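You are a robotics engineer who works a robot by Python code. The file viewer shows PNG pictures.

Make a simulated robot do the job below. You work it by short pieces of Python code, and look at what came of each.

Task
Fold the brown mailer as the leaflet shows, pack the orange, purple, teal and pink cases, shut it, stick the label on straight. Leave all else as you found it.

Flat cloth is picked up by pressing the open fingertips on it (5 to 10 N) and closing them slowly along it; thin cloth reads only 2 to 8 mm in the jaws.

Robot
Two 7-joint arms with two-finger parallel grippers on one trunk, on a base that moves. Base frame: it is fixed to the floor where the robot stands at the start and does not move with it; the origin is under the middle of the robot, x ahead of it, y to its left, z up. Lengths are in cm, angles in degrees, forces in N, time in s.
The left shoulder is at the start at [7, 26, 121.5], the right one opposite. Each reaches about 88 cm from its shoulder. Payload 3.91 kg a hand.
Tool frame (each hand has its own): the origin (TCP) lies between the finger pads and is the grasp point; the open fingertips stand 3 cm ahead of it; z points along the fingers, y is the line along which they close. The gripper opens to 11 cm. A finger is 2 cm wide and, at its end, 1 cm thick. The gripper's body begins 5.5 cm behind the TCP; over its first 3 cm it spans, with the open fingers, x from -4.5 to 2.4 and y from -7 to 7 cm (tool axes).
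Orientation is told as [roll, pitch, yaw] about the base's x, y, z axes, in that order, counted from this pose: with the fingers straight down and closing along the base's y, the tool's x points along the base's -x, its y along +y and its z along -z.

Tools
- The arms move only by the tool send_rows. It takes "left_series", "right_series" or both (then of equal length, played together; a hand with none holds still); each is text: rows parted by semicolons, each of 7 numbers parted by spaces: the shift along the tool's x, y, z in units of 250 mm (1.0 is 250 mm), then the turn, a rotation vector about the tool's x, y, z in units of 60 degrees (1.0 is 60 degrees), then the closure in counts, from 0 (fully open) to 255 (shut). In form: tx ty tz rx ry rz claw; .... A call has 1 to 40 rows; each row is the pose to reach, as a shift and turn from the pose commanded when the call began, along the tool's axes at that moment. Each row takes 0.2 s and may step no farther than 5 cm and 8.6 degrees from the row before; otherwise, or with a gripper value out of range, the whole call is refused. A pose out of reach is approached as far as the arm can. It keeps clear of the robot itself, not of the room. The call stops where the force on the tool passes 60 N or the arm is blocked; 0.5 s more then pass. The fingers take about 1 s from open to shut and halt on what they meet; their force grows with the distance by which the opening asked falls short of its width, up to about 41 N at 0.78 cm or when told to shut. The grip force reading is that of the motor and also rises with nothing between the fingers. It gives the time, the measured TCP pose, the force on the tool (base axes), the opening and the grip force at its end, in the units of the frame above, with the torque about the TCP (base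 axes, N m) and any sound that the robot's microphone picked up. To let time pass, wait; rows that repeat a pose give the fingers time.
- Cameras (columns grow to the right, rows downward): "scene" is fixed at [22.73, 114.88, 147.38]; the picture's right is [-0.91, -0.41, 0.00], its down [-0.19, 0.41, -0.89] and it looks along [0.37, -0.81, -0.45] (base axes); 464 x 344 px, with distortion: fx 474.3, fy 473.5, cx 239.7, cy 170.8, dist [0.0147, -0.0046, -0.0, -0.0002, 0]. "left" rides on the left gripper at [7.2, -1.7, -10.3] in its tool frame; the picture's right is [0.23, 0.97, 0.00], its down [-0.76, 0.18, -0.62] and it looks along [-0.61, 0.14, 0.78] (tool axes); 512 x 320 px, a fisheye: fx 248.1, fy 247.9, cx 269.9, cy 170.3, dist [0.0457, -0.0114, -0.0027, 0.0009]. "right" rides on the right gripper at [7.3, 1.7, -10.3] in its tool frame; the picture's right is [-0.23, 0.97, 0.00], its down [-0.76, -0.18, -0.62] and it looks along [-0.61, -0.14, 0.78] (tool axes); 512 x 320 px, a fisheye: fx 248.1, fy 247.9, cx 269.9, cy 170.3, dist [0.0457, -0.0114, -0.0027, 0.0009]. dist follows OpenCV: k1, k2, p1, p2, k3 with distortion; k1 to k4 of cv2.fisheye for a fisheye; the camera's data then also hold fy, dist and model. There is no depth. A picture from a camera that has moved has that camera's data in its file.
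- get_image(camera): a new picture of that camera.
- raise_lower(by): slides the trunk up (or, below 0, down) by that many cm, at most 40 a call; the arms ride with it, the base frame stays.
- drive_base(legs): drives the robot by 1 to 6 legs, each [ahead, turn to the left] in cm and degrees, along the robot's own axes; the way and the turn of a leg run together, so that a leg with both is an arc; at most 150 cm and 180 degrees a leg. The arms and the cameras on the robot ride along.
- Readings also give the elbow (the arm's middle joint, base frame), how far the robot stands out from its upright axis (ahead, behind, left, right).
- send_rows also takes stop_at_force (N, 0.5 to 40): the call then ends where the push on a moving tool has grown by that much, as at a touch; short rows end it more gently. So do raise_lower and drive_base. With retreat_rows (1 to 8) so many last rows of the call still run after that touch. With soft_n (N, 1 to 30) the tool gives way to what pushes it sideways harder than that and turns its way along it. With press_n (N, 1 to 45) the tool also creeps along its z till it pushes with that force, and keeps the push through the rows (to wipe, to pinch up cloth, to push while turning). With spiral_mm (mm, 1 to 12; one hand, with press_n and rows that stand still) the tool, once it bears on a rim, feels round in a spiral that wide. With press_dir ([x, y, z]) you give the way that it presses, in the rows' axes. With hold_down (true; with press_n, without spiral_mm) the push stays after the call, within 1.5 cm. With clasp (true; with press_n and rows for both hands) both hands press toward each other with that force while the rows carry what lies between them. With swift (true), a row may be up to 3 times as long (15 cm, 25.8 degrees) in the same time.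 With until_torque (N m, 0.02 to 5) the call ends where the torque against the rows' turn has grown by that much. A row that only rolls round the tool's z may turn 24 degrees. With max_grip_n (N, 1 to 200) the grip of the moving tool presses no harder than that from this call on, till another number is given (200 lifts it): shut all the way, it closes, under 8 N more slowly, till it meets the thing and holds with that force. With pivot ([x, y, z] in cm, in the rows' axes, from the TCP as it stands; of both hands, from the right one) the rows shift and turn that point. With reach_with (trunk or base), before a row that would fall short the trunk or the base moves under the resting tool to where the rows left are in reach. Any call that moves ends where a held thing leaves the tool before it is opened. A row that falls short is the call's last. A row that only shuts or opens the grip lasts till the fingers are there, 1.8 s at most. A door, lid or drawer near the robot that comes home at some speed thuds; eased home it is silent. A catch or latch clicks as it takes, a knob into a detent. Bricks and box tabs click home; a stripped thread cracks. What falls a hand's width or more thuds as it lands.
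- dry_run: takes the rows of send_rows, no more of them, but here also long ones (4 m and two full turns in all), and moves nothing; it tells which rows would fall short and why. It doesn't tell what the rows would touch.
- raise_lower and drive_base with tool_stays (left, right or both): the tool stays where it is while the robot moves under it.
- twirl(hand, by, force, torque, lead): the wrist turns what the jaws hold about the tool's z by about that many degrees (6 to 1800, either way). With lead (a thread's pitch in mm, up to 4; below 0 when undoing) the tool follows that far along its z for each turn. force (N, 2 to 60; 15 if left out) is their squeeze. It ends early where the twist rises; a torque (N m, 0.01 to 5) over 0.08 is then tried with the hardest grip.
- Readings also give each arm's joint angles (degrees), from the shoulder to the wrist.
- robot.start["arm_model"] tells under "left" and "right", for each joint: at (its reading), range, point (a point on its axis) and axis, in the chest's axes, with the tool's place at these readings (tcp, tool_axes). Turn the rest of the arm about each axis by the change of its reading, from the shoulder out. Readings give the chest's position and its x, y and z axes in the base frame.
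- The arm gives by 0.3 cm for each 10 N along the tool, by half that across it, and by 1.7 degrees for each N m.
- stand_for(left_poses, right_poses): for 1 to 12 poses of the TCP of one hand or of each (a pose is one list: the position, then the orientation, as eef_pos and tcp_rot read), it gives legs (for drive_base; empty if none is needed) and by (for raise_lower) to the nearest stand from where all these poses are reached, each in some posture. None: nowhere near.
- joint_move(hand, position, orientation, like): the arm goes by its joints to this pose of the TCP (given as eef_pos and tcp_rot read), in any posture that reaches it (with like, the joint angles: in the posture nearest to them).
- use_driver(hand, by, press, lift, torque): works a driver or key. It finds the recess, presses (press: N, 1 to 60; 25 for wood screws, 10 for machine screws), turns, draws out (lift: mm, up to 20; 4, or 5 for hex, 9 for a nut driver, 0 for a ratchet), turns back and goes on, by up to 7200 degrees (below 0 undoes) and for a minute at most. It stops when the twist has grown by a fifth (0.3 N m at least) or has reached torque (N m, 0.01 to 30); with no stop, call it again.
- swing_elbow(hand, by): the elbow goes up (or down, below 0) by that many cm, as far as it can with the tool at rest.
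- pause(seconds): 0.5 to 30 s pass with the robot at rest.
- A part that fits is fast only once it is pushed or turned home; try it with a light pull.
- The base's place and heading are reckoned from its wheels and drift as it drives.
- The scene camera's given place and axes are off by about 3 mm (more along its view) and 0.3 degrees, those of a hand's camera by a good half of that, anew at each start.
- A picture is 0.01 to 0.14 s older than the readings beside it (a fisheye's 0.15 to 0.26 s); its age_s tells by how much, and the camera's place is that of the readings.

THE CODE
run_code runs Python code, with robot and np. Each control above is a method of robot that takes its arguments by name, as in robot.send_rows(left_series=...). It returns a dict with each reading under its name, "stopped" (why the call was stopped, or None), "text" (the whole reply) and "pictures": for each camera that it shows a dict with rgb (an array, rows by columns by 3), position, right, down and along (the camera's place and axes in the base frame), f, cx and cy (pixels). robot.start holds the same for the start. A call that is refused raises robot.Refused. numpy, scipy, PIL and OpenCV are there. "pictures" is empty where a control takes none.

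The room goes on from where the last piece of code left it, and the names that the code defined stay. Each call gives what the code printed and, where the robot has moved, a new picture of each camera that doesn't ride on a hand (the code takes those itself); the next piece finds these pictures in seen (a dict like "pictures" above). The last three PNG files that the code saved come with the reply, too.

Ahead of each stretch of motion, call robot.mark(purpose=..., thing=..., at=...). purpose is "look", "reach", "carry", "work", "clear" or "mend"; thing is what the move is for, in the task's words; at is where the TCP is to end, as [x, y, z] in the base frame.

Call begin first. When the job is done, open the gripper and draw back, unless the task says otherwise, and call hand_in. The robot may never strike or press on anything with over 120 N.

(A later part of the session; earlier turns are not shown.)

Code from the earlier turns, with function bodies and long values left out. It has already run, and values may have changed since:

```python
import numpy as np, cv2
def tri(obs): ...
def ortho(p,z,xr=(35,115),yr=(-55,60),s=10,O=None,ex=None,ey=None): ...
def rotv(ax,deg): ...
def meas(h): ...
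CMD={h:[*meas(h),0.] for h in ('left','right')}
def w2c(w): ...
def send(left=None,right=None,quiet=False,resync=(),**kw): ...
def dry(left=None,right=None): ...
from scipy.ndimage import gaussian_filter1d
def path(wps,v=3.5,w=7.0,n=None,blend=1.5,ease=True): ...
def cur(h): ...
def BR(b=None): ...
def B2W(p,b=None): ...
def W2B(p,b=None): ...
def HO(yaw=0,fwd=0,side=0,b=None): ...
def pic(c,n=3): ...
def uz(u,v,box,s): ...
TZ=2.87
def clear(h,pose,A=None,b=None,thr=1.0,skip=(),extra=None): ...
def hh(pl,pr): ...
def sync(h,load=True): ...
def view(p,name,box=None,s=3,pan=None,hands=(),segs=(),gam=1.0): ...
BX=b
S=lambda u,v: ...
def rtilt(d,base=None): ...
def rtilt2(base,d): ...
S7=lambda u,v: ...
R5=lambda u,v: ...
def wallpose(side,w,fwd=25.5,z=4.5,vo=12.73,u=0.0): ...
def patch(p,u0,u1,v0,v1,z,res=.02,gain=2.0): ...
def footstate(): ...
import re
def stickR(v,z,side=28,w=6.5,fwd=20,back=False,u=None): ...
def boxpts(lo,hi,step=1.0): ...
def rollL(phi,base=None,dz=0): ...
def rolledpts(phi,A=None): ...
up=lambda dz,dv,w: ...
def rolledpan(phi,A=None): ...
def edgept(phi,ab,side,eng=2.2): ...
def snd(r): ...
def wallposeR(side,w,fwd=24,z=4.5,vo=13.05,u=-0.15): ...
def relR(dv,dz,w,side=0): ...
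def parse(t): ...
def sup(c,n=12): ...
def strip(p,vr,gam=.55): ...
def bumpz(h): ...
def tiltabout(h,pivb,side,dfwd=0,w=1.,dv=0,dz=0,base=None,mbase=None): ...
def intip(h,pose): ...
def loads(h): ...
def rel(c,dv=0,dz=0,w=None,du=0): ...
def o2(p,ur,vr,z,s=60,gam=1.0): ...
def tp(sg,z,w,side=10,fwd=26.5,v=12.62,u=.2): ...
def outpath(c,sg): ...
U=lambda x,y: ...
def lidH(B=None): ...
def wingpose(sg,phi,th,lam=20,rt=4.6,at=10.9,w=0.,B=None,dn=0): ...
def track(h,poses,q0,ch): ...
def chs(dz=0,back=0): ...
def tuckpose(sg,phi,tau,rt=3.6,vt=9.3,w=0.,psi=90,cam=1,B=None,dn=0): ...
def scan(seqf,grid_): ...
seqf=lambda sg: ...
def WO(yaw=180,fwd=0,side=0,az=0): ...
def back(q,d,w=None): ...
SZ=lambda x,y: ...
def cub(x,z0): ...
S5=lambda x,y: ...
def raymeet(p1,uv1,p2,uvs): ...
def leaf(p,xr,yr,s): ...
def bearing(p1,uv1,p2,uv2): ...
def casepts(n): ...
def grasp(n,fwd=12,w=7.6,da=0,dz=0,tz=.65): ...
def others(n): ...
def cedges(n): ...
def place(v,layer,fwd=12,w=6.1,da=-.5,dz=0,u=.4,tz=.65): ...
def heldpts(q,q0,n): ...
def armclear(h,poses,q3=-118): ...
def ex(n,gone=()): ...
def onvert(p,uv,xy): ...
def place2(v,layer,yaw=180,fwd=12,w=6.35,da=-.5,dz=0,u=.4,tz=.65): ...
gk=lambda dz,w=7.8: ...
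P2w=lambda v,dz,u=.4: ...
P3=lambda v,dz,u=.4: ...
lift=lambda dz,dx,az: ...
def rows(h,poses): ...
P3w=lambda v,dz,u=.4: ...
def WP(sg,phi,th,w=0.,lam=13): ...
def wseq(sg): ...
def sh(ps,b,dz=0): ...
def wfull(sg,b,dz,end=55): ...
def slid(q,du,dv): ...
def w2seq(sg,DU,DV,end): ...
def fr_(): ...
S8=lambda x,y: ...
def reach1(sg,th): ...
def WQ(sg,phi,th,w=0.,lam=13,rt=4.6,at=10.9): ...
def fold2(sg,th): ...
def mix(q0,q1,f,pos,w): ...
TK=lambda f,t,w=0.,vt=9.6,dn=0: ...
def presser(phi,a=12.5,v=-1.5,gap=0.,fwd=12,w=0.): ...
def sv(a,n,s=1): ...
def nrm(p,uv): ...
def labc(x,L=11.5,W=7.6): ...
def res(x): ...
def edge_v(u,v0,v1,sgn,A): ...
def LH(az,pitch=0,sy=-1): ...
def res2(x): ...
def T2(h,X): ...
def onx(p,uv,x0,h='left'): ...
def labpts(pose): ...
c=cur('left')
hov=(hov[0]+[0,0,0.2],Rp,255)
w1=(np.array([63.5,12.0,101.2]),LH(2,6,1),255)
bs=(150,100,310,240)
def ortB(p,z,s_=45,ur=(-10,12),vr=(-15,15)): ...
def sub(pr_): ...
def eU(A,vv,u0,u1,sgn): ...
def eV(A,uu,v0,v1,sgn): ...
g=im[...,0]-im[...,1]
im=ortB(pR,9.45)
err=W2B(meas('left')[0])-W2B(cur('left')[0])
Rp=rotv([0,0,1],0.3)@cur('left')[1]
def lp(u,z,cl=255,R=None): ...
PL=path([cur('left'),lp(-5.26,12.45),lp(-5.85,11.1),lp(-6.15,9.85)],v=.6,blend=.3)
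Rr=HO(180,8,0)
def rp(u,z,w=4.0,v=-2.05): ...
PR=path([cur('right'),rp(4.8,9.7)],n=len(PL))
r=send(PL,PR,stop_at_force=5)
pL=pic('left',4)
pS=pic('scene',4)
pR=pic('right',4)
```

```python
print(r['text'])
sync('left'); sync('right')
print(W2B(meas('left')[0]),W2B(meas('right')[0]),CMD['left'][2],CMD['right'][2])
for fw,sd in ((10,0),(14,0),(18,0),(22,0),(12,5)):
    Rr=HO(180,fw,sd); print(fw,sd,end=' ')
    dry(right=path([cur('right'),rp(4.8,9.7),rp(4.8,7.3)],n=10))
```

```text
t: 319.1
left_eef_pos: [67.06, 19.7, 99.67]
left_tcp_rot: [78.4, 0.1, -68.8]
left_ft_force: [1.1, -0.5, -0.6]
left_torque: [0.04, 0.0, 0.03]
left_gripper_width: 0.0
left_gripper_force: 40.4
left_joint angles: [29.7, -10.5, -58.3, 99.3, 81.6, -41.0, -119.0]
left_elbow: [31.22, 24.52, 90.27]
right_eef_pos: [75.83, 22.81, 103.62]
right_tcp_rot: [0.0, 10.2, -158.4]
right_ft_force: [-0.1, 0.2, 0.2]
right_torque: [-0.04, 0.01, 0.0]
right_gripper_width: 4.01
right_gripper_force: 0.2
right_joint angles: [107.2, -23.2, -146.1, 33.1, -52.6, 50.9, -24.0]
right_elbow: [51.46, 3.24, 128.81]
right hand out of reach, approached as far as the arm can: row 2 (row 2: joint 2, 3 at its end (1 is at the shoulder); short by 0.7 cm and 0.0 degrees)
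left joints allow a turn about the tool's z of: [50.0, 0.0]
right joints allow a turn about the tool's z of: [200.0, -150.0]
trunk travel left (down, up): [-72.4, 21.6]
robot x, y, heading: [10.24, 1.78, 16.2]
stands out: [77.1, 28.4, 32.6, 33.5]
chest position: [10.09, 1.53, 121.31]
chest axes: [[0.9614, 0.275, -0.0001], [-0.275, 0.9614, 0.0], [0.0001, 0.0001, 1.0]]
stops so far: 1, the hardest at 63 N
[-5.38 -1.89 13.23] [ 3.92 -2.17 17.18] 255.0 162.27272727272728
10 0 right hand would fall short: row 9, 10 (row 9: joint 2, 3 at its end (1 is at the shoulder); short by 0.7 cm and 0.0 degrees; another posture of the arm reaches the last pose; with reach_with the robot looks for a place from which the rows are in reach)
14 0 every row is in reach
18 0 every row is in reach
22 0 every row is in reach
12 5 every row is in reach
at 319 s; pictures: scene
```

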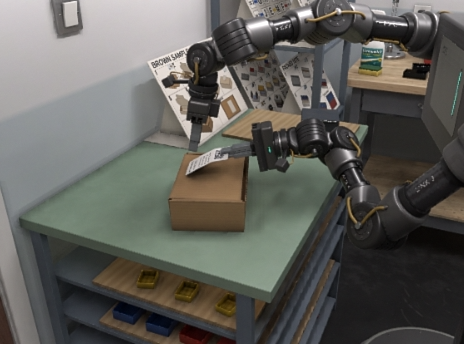

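```python
err=np.zeros(3); Rp=rotv([0,0,1],0.2)@cur('left')[1]
Rr=HO(180,16,0)
def rp(u,z,w=4.0,v=-2.05): return (B2W([u+.8,v,z+.2])-Rr[:,2]*TZ,Rr,w2c(w))   # u,z of the tips' lowest edge
PL=path([cur('left'),lp(-5.33,12.45),lp(-5.9,11.1),lp(-6.2,9.85)],v=.6,blend=.3)
PR=path([cur('right'),rp(4.8,9.4)],n=len(PL))
print(len(PL),hh(PL,PR),clear('left',PL[-1],thr=.8)); d=dry(PL+[PL[-1]],PR+[rp(4.8,7.0)])
assert 'every row' in d['text']
robot.mark(purpose='carry',thing='label',at=[round(float(x),1) for x in PL[-1][0]])
r=send(PL,PR,stop_at_force=5); snd(r); fr_()
pL=pic('left',4); pS=pic('scene',4); pR=pic('right',4)
view(pL,'a_l.png',s=3,gam=.8); view(pS,'a_s.png',box=(150,100,310,240),s=7); sv(o2(pR,(-8,11),(-14,14),7.75,45),'a_o.png')
```

```text
8 [5.9, 6.1, 6.3, 6.6, 6.8, 7.0, 7.1, 7.1] ['fin-/F:0.7', 'tip-/lid:0.4', 'fin-/lid:0.4', 'fin-/tuck:0.6']
every row is in reach
t 321.9 stopped: None
left pos [66.47, 19.11, 96.22] rot [78.5, 0.1, -68.2] F [0.0, 0.0, 0.3] T [0.01, 0.01, 0.0] w 0.0 g 40.7 q [26.8, -9.5, -60.2, 96.7, 79.4, -37.9, -113.2]
right pos [76.5, 23.11, 98.78] rot [-0.2, 15.9, -158.9] F [0.1, 0.6, -0.4] T [-0.03, -0.01, 0.0] w 4.01 g 0.0 q [102.8, -19.7, -135.1, 37.6, -55.4, 31.9, -26.1]
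SOUND: []
left [ 0.05 -0.17 -0.07] [0.  0.  0.3] [0.01 0.01 0.  ] 0.0
right [-0.16 -0.08 -0.02] [ 0.3  0.5 -0.4] [-0.03  0.    0.  ] 4.01
at 322 s; pictures: scene, a_l.png, a_s.png, a_o.png
```

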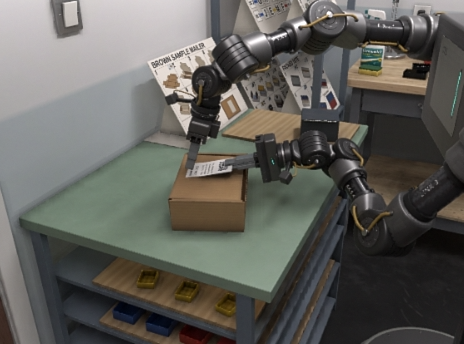

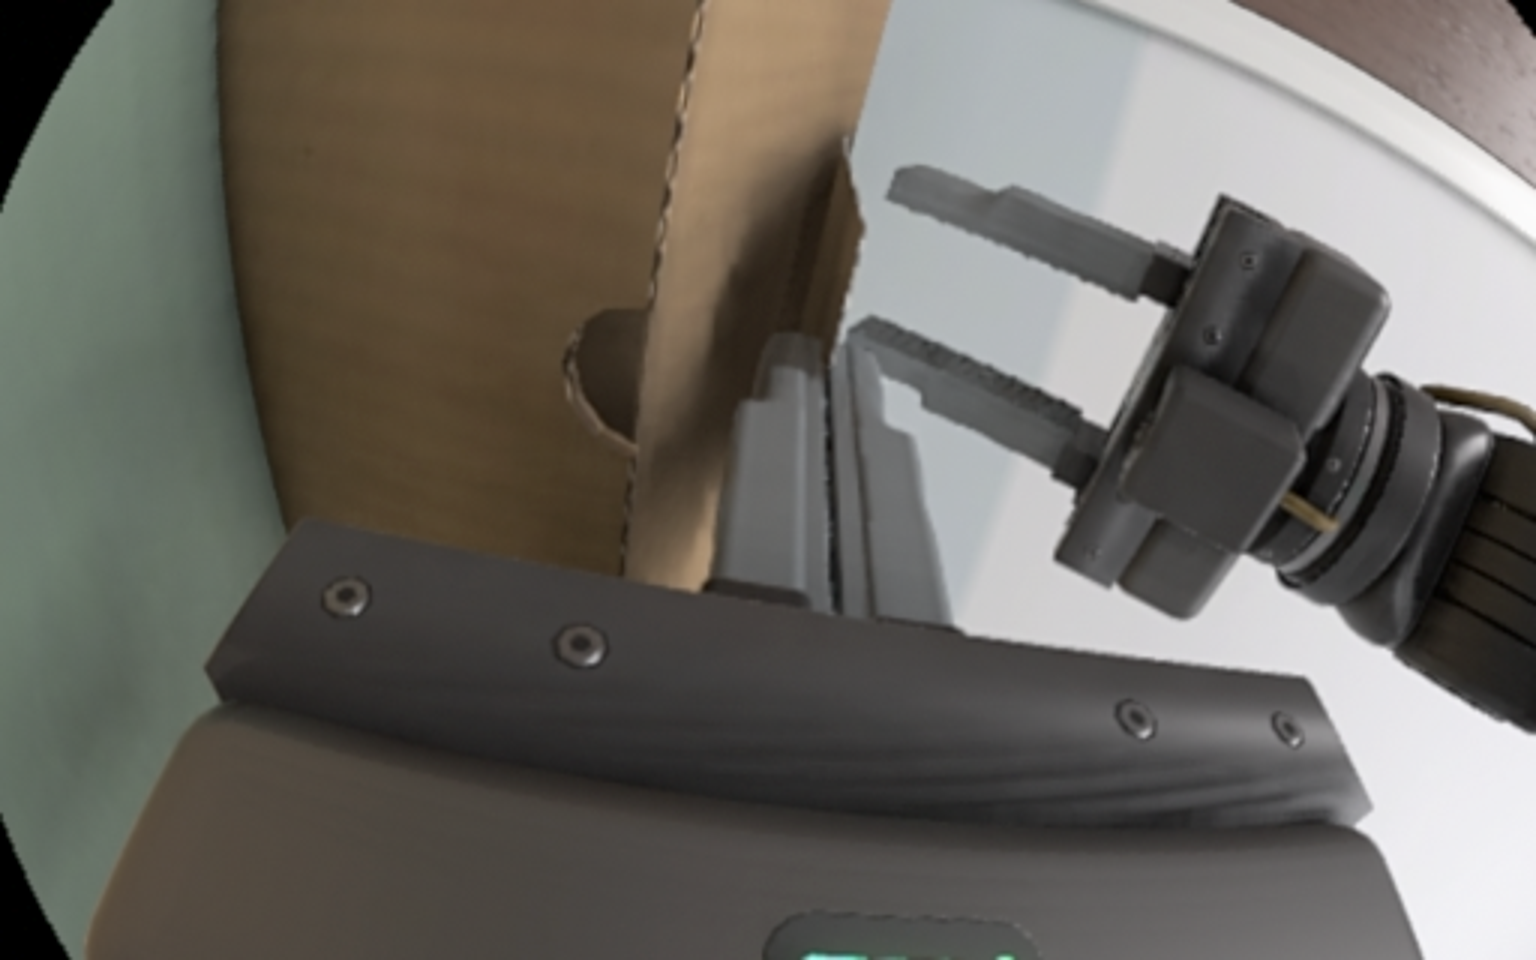

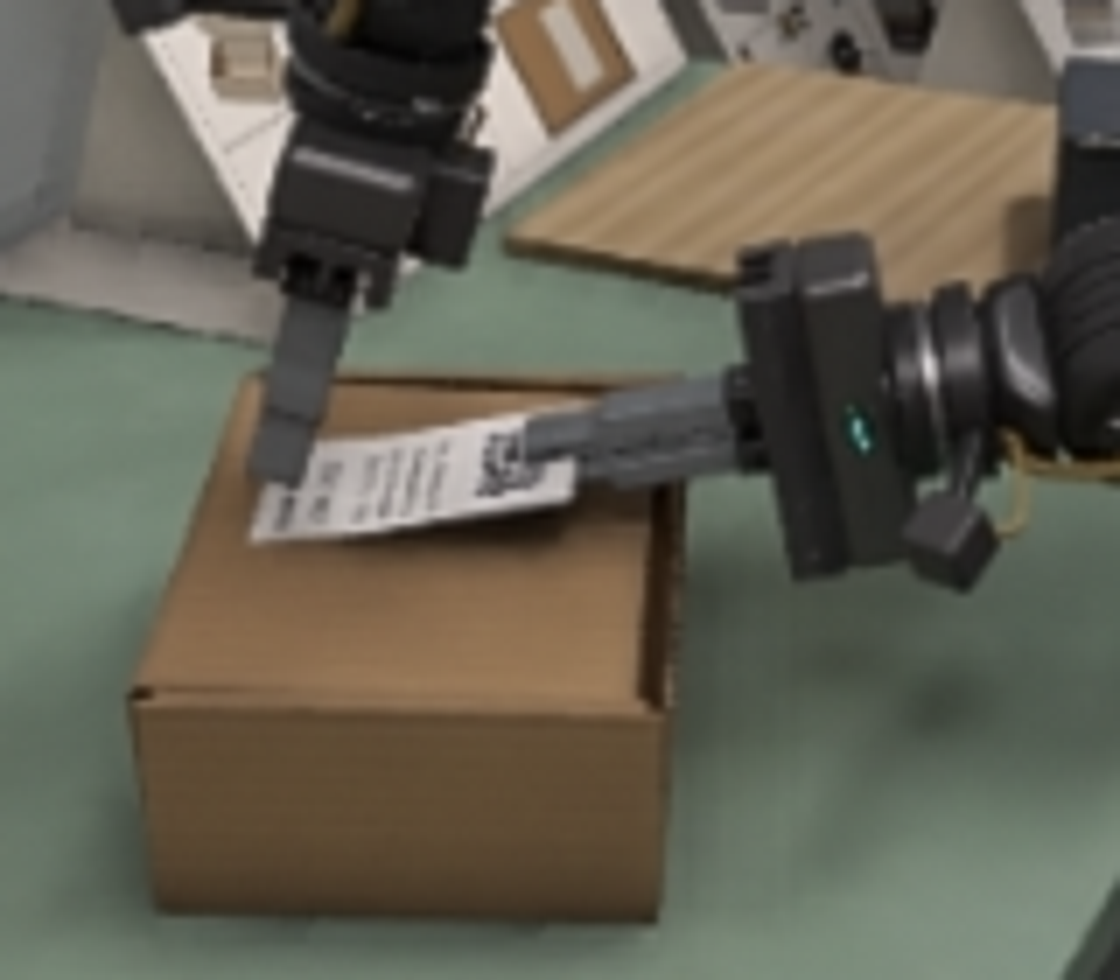

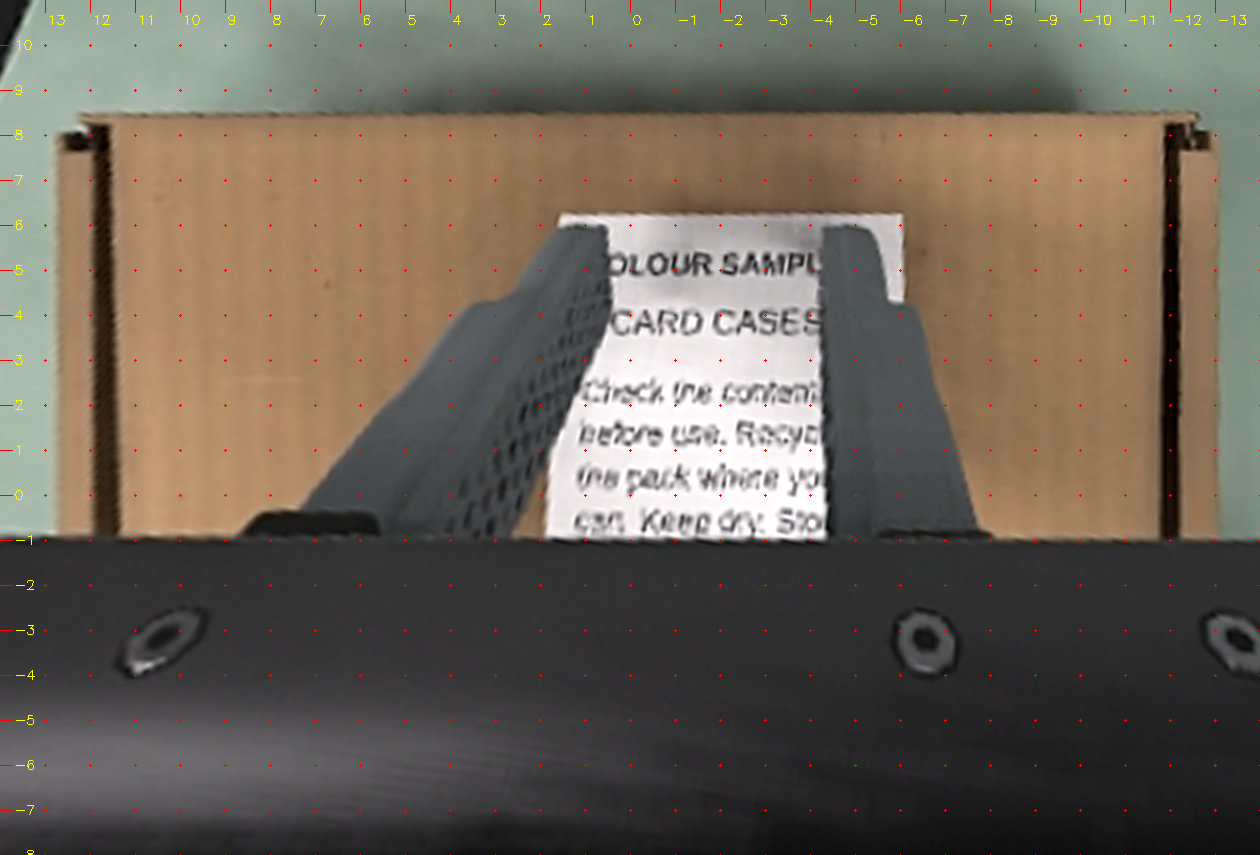

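```python
tg=rp(4.8,7.1,v=-2.1)
robot.mark(purpose='work',thing='label',at=[round(float(x),1) for x in rp(4.8,7.65,v=-2.1)[0]])
r=send(right=path([cur('right'),tg],v=.25,ease=False),stop_at_force=6); snd(r); fr_()
def tipz(): P_,RR=meas('right'); return (W2B(P_+RR[:,2]*TZ)-[.8,0,.2]).round(2)
print(tipz())
pL=pic('left',3); pS=pic('scene',3); pR=pic('right',3)
view(pS,'a_s.png',box=(150,100,310,240),s=7); sv(o2(pR,(-8,11),(-14,14),7.75,45),'a_o.png')
```

```text
t 324.4 stopped: stopped in row 10 (right hand): the force on the tool changed by as much as was asked; the commanded pose now lies on the row's line, as far along as the tool got
right pos [76.46, 23.12, 97.06] rot [-0.2, 15.9, -158.9] F [0.0, -0.8, 1.1] T [-0.05, 0.03, -0.02] w 4.01 g 0.0 q [101.0, -19.9, -135.5, 37.0, -54.6, 30.9, -25.9]
SOUND: []
left [ 0.07 -0.15 -0.09] [ 1.6 -0.3 -1. ] [-0.02 -0.    0.  ] 0.0
right [0. 0. 0.] [-0.3 -0.7  1.1] [-0.04  0.05 -0.02] 4.01
[ 4.6  -2.1   7.66]
at 324 s; pictures: scene, a_s.png, a_o.png
```

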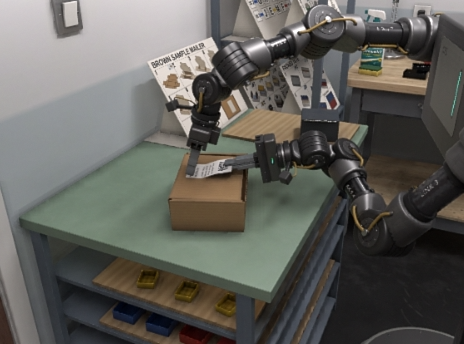

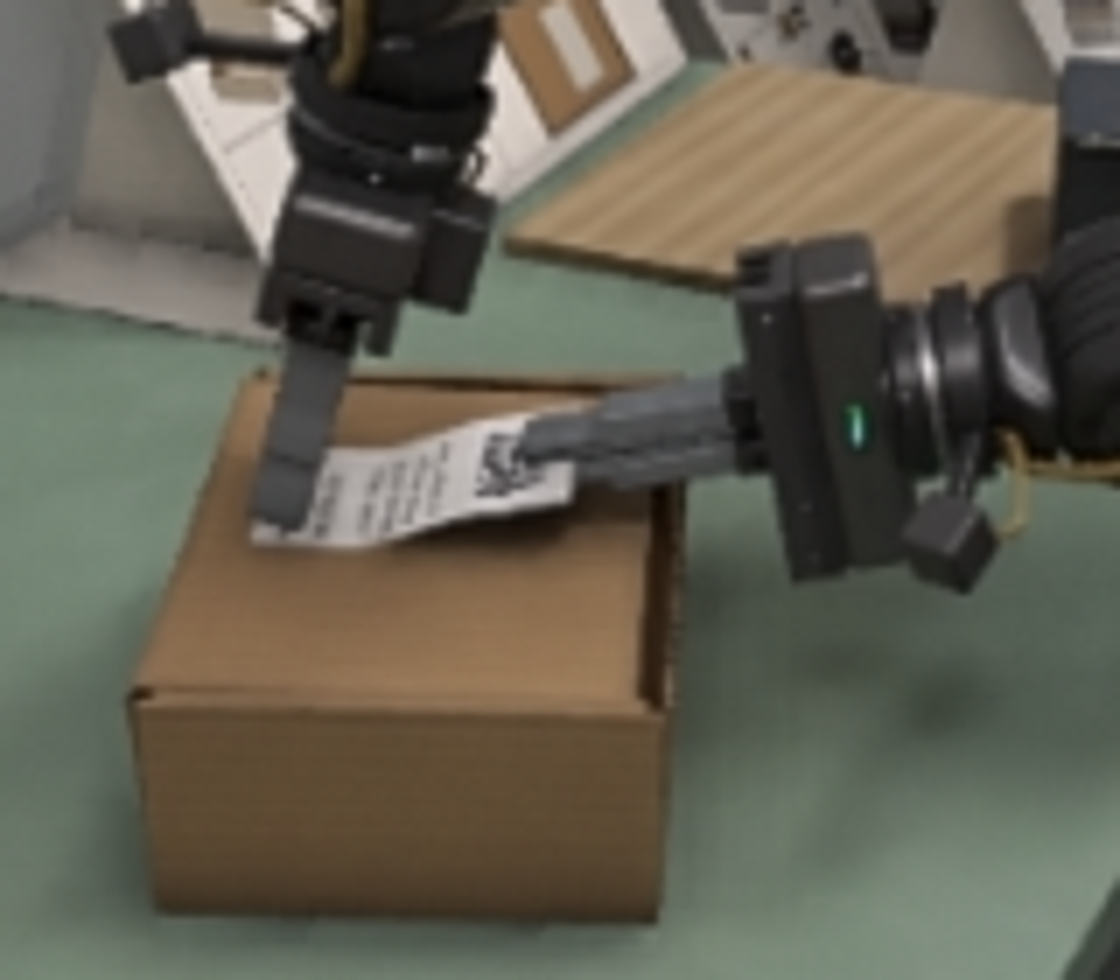

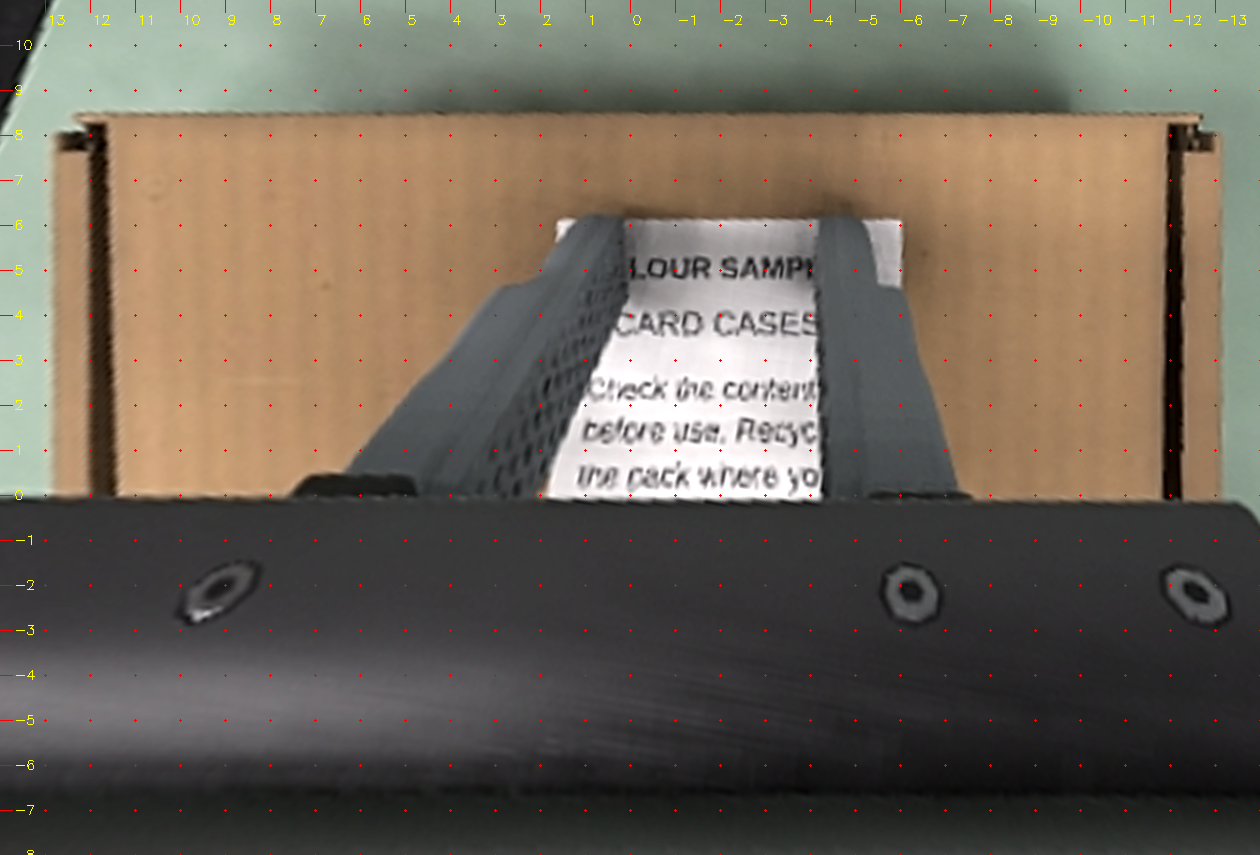

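```python
cl=cur('left'); cr=cur('right')
rd=(cr[0]+[0,0,-.2],cr[1],cr[2])
o=(cl[0]+[0,0,.3],cl[1],w2c(.9))
out=(o[0]-cl[1][:,2]*7+BR()[:,1]*0,LH(BX['yaw']-3,7,1),w2c(1.5))
mid=(o[0]-cl[1][:,2]*2.6,cl[1],w2c(.9))
PL=[cl,(cl[0]+[0,0,.15],cl[1],w2c(.9)),o,o]+path([o,mid,out],v=1.2,w=2,blend=.5)
PR=[rd]*len(PL)
for q in PL: print(W2B(q[0]).round(1),clear('left',q,thr=.6))
d=dry(PL,PR); assert 'every row' in d['text']
robot.mark(purpose='clear',thing='label',at=[round(float(x),1) for x in out[0]])
r=send(PL,PR); snd(r); fr_(); print(tipz())
pL=pic('left',3); pS=pic('scene',3); pR=pic('right',3)
view(pL,'a_l.png',s=3,gam=.8); view(pS,'a_s.png',box=(150,100,310,240),s=7); sv(o2(pR,(-8,11),(-14,14),7.75,45),'a_o.png')
```

```text
[-6.2 -2.1  9.8] ['tip-/lid:0.4', 'fin-/lid:0.4', 'fin-/tuck:0.6']
[-6.2 -2.1 10. ] ['fin-/F:0.4', 'tip-/lid:0.1', 'fin-/lid:0.1', 'fin-/tuck:0.3']
[-6.2 -2.1 10.1] ['fin-/F:0.5', 'tip-/lid:0.2', 'fin-/lid:0.3', 'fin-/tuck:0.4']
[-6.2 -2.1 10.1] ['fin-/F:0.5', 'tip-/lid:0.2', 'fin-/lid:0.3', 'fin-/tuck:0.4']
[-6.8 -2.1 10.3] ['fin-/F:0.5', 'tip-/lid:0.4', 'fin-/lid:0.4', 'fin-/tuck:0.4']
[-7.8 -2.1 10.5] ['fin-/F:0.5', 'tip-/lid:0.6']
[-8.8 -2.1 10.7] []
[-9.9 -2.1 10.9] []
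[-10.9  -2.1  11.1] []
[-11.9  -2.1  11.3] []
[-12.7  -2.1  11.5] []
[-13.1  -2.1  11.6] []
left hand would fall short: row 6, 7, 8, 9, 10, 11, 12 (row 6: the arm would meet the robot's body; short by 0.4 cm and 0.0 degrees; another posture of the arm reaches the last pose; with reach_with the robot looks for a place from which the rows are in reach)
Traceback (most recent call last):
  File "code206", line 9, in <module>
    d=dry(PL,PR); assert 'every row' in d['text']
                         ^^^^^^^^^^^^^^^^^^^^^^^^
AssertionError
at 324 s; pictures: scene
```

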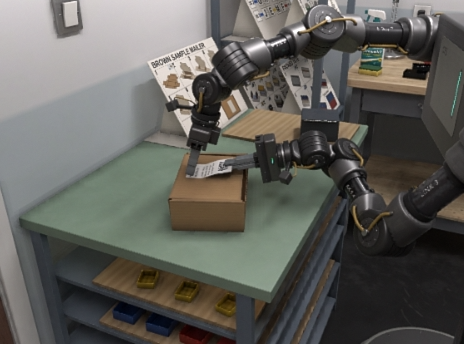

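```python
def tipl(u,v,z,daz,pit,w):
    R=LH(BX['yaw']+daz,pit,1); return (B2W([u,v,z])-R[:,2]*TZ,R,w2c(w))
print(W2B(o[0]+o[1][:,2]*TZ))
for da,pt in ((5,10),(8,9),(11,8)):
    mid=tipl(-6.0,-2.05,10.05,-da,pt,.9); out=tipl(-11.5,1.0,11.5,-30,6,1.5)
    PL=[cl,(cl[0]+[0,0,.15],cl[1],w2c(.9)),o,o]+path([o,mid,out],v=1.3,w=4,blend=.5); PR=[rd]*len(PL)
    print(da,len(PL),[clear('left',q,thr=.35) for q in PL[4:8]]); d=dry(PL,PR)
    if 'every row' in d['text']: break
```

```text
[-3.39 -2.04  9.57]
5 14 [['tip-/lid:0.3'], [], [], []]
every row is in reach
at 324 s; pictures: scene
```

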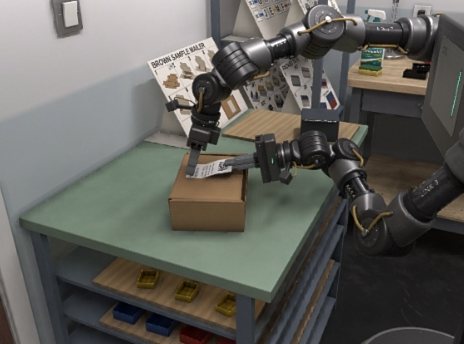

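```python
robot.mark(purpose='clear',thing='label',at=[round(float(x),1) for x in out[0]])
r=send(PL,PR); snd(r); fr_(); print(tipz()); print([l for l in r['text'].split('\n') if 'reach' in l])
pL=pic('left',3); pS=pic('scene',3); pR=pic('right',3)
view(pL,'a_l.png',s=3,gam=.8); view(pS,'a_s.png',box=(150,100,310,240),s=7); sv(o2(pR,(-8,11),(-14,14),7.75,45),'a_o.png')
```

```text
t 327.6 stopped: None
left pos [57.62, 20.4, 98.12] rot [83.9, 0.1, -98.4] F [-1.1, 0.3, -0.1] T [0.0, -0.04, -0.02] w 1.4 g 0.1 q [22.2, 21.3, -64.9, 127.2, 44.5, -45.2, -86.6]
right pos [76.47, 23.18, 97.27] rot [-0.2, 16.0, -158.9] F [0.0, 0.5, 3.7] T [-0.03, 0.01, -0.01] w 3.99 g 0.0 q [101.0, -19.7, -135.4, 37.3, -54.6, 30.6, -25.9]
SOUND: []
left [ 0.05 -0.23 -0.12] [-0.9  0.7 -0.1] [-0.01 -0.04 -0.02] 1.4
right [0.03 0.05 0.41] [0.2 0.5 3.7] [-0.02  0.02 -0.01] 3.99
[ 4.64 -2.05  7.87]
[]
at 328 s; pictures: scene, a_l.png, a_s.png, a_o.png
```

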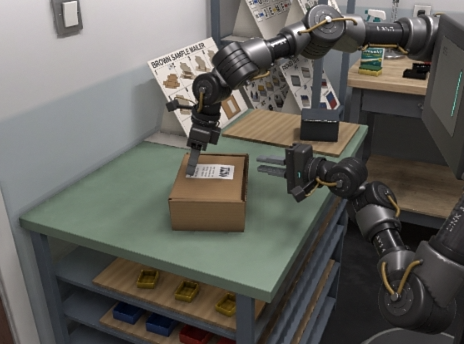

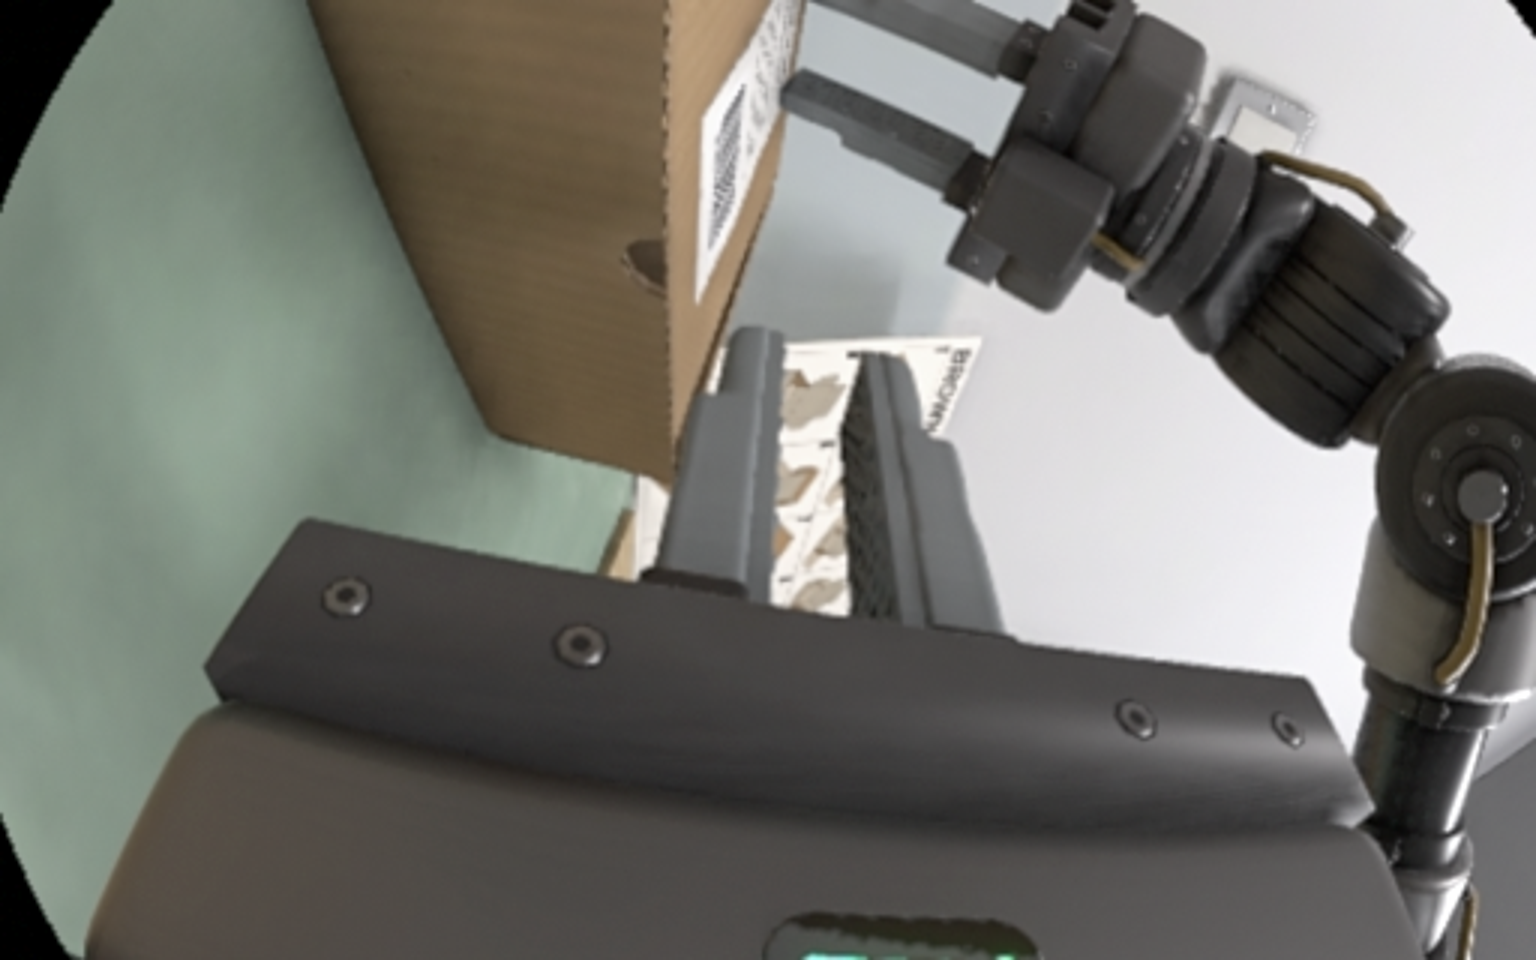

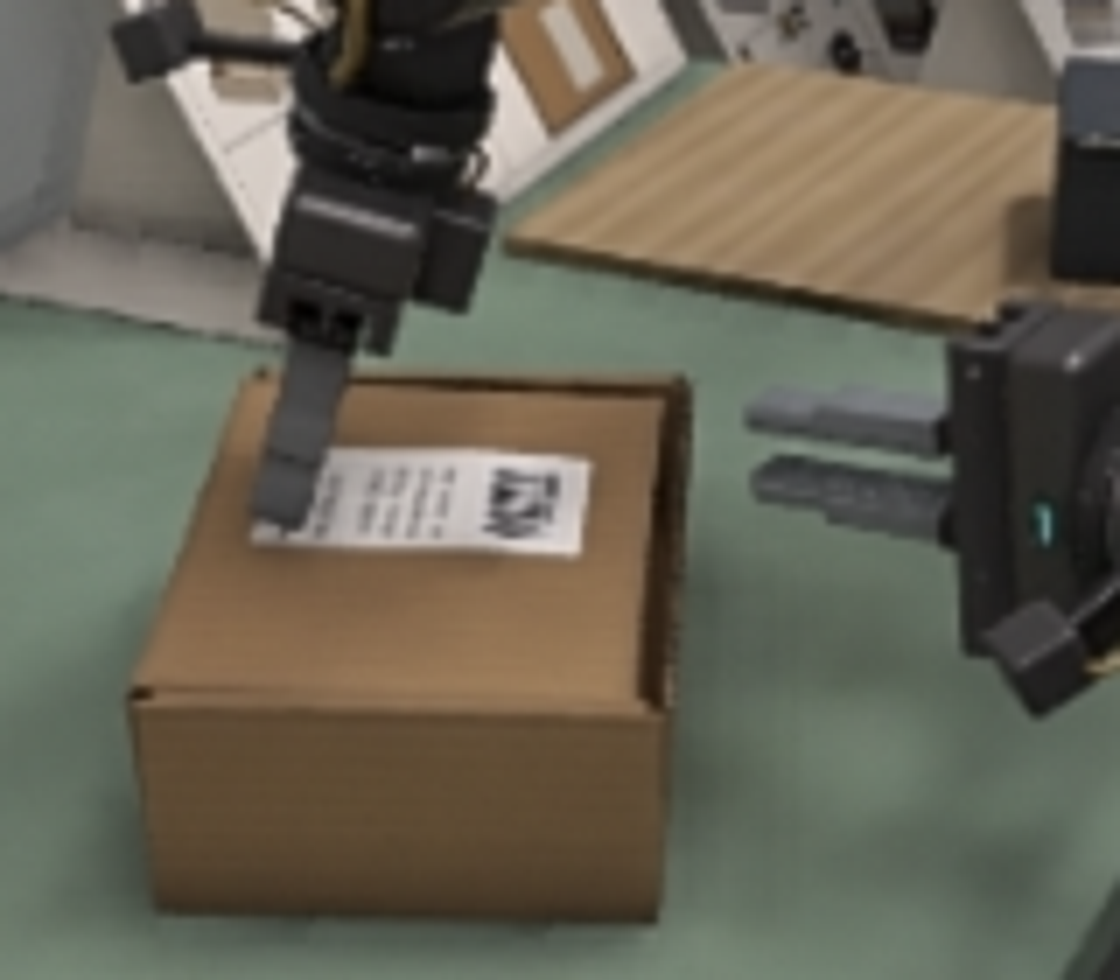

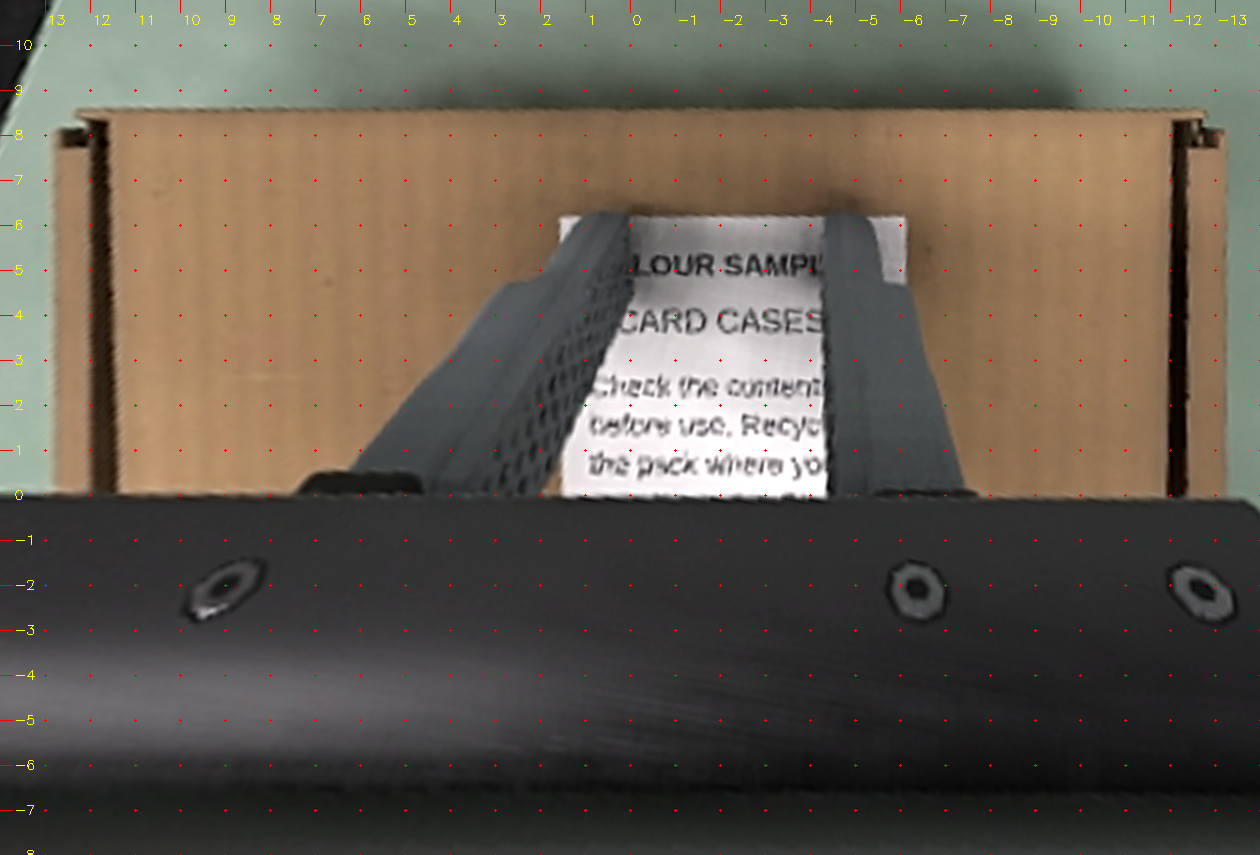

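```python
def pressdown(N=9,n=4):
    c=cur('right'); dr=(c[1].T@np.array([0,0,-1.])).round(4).tolist()
    r=send(right=[c]*n,press_n=N,press_dir=dr,resync=('right',),quiet=True)
    P_,RR=meas('right'); print('tip',W2B(P_+RR[:,2]*TZ).round(2),'F',(np.array(r['right_ft_force'])@BR()).round(1),r['stopped'],[l for l in r['text'].split('\n') if re.search('heard|press|reach',l)])
    return r
def tr_(u,z,a,w=4.0,v=-2.1): R=HO(180,a,0); return (B2W([u,v,z])-R[:,2]*TZ,R,w2c(w))
stn=[(2.1,7.68,12),(-0.5,7.6,8),(-3.6,7.52,4)]
d=dry(right=[tr_(u,z+dz,a) for u,z,a in stn for dz in (1,-.3)]); assert 'every row' in d['text']
print(hh([cur('left')],[tr_(*stn[-1])]))
robot.mark(purpose='work',thing='label',at=[round(float(x),1) for x in cur('right')[0]])
pressdown(9,3)
for u,z,a in stn:
    c=cur('right'); dn=tr_(u,z+.45,a); up=(c[0]+[0,0,1.1],c[1],c[2]); ov=tr_(u,z+1.3,a)
    robot.mark(purpose='work',thing='label',at=[round(float(x),1) for x in tr_(u,z,a)[0]])
    r=send(right=path([c,up,ov,dn],v=1.2,blend=.35),quiet=True); print('hop F',r['right_ft_force'],r['stopped'])
    r=pressdown(9,5)
    if r['stopped']: break
pL=pic('left',3); pS=pic('scene',3); pR=pic('right',3)
view(pL,'a_l.png',s=3,gam=.8); view(pS,'a_s.png',box=(150,100,310,240),s=7); sv(o2(pR,(-10,11),(-14,14),7.6,45),'a_o.png')
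```

```text
every row is in reach
[3.7]
tip [ 5.44 -2.05  8.06] F [-0.2  0.3  8.7] None []
hop F [0.2, -0.8, 0.0] None
tip [ 2.1  -2.21  7.86] F [-0.4  0.1  9.2] None []
hop F [-0.4, -0.5, -1.0] None
tip [-0.66 -2.07  7.59] F [0.5 0.  8.5] None []
hop F [-0.3, 0.3, 0.3] None
tip [-3.7  -2.1   7.56] F [-0.4  1.1  9.2] None []
at 337 s; pictures: scene, a_l.png, a_s.png, a_o.png
```

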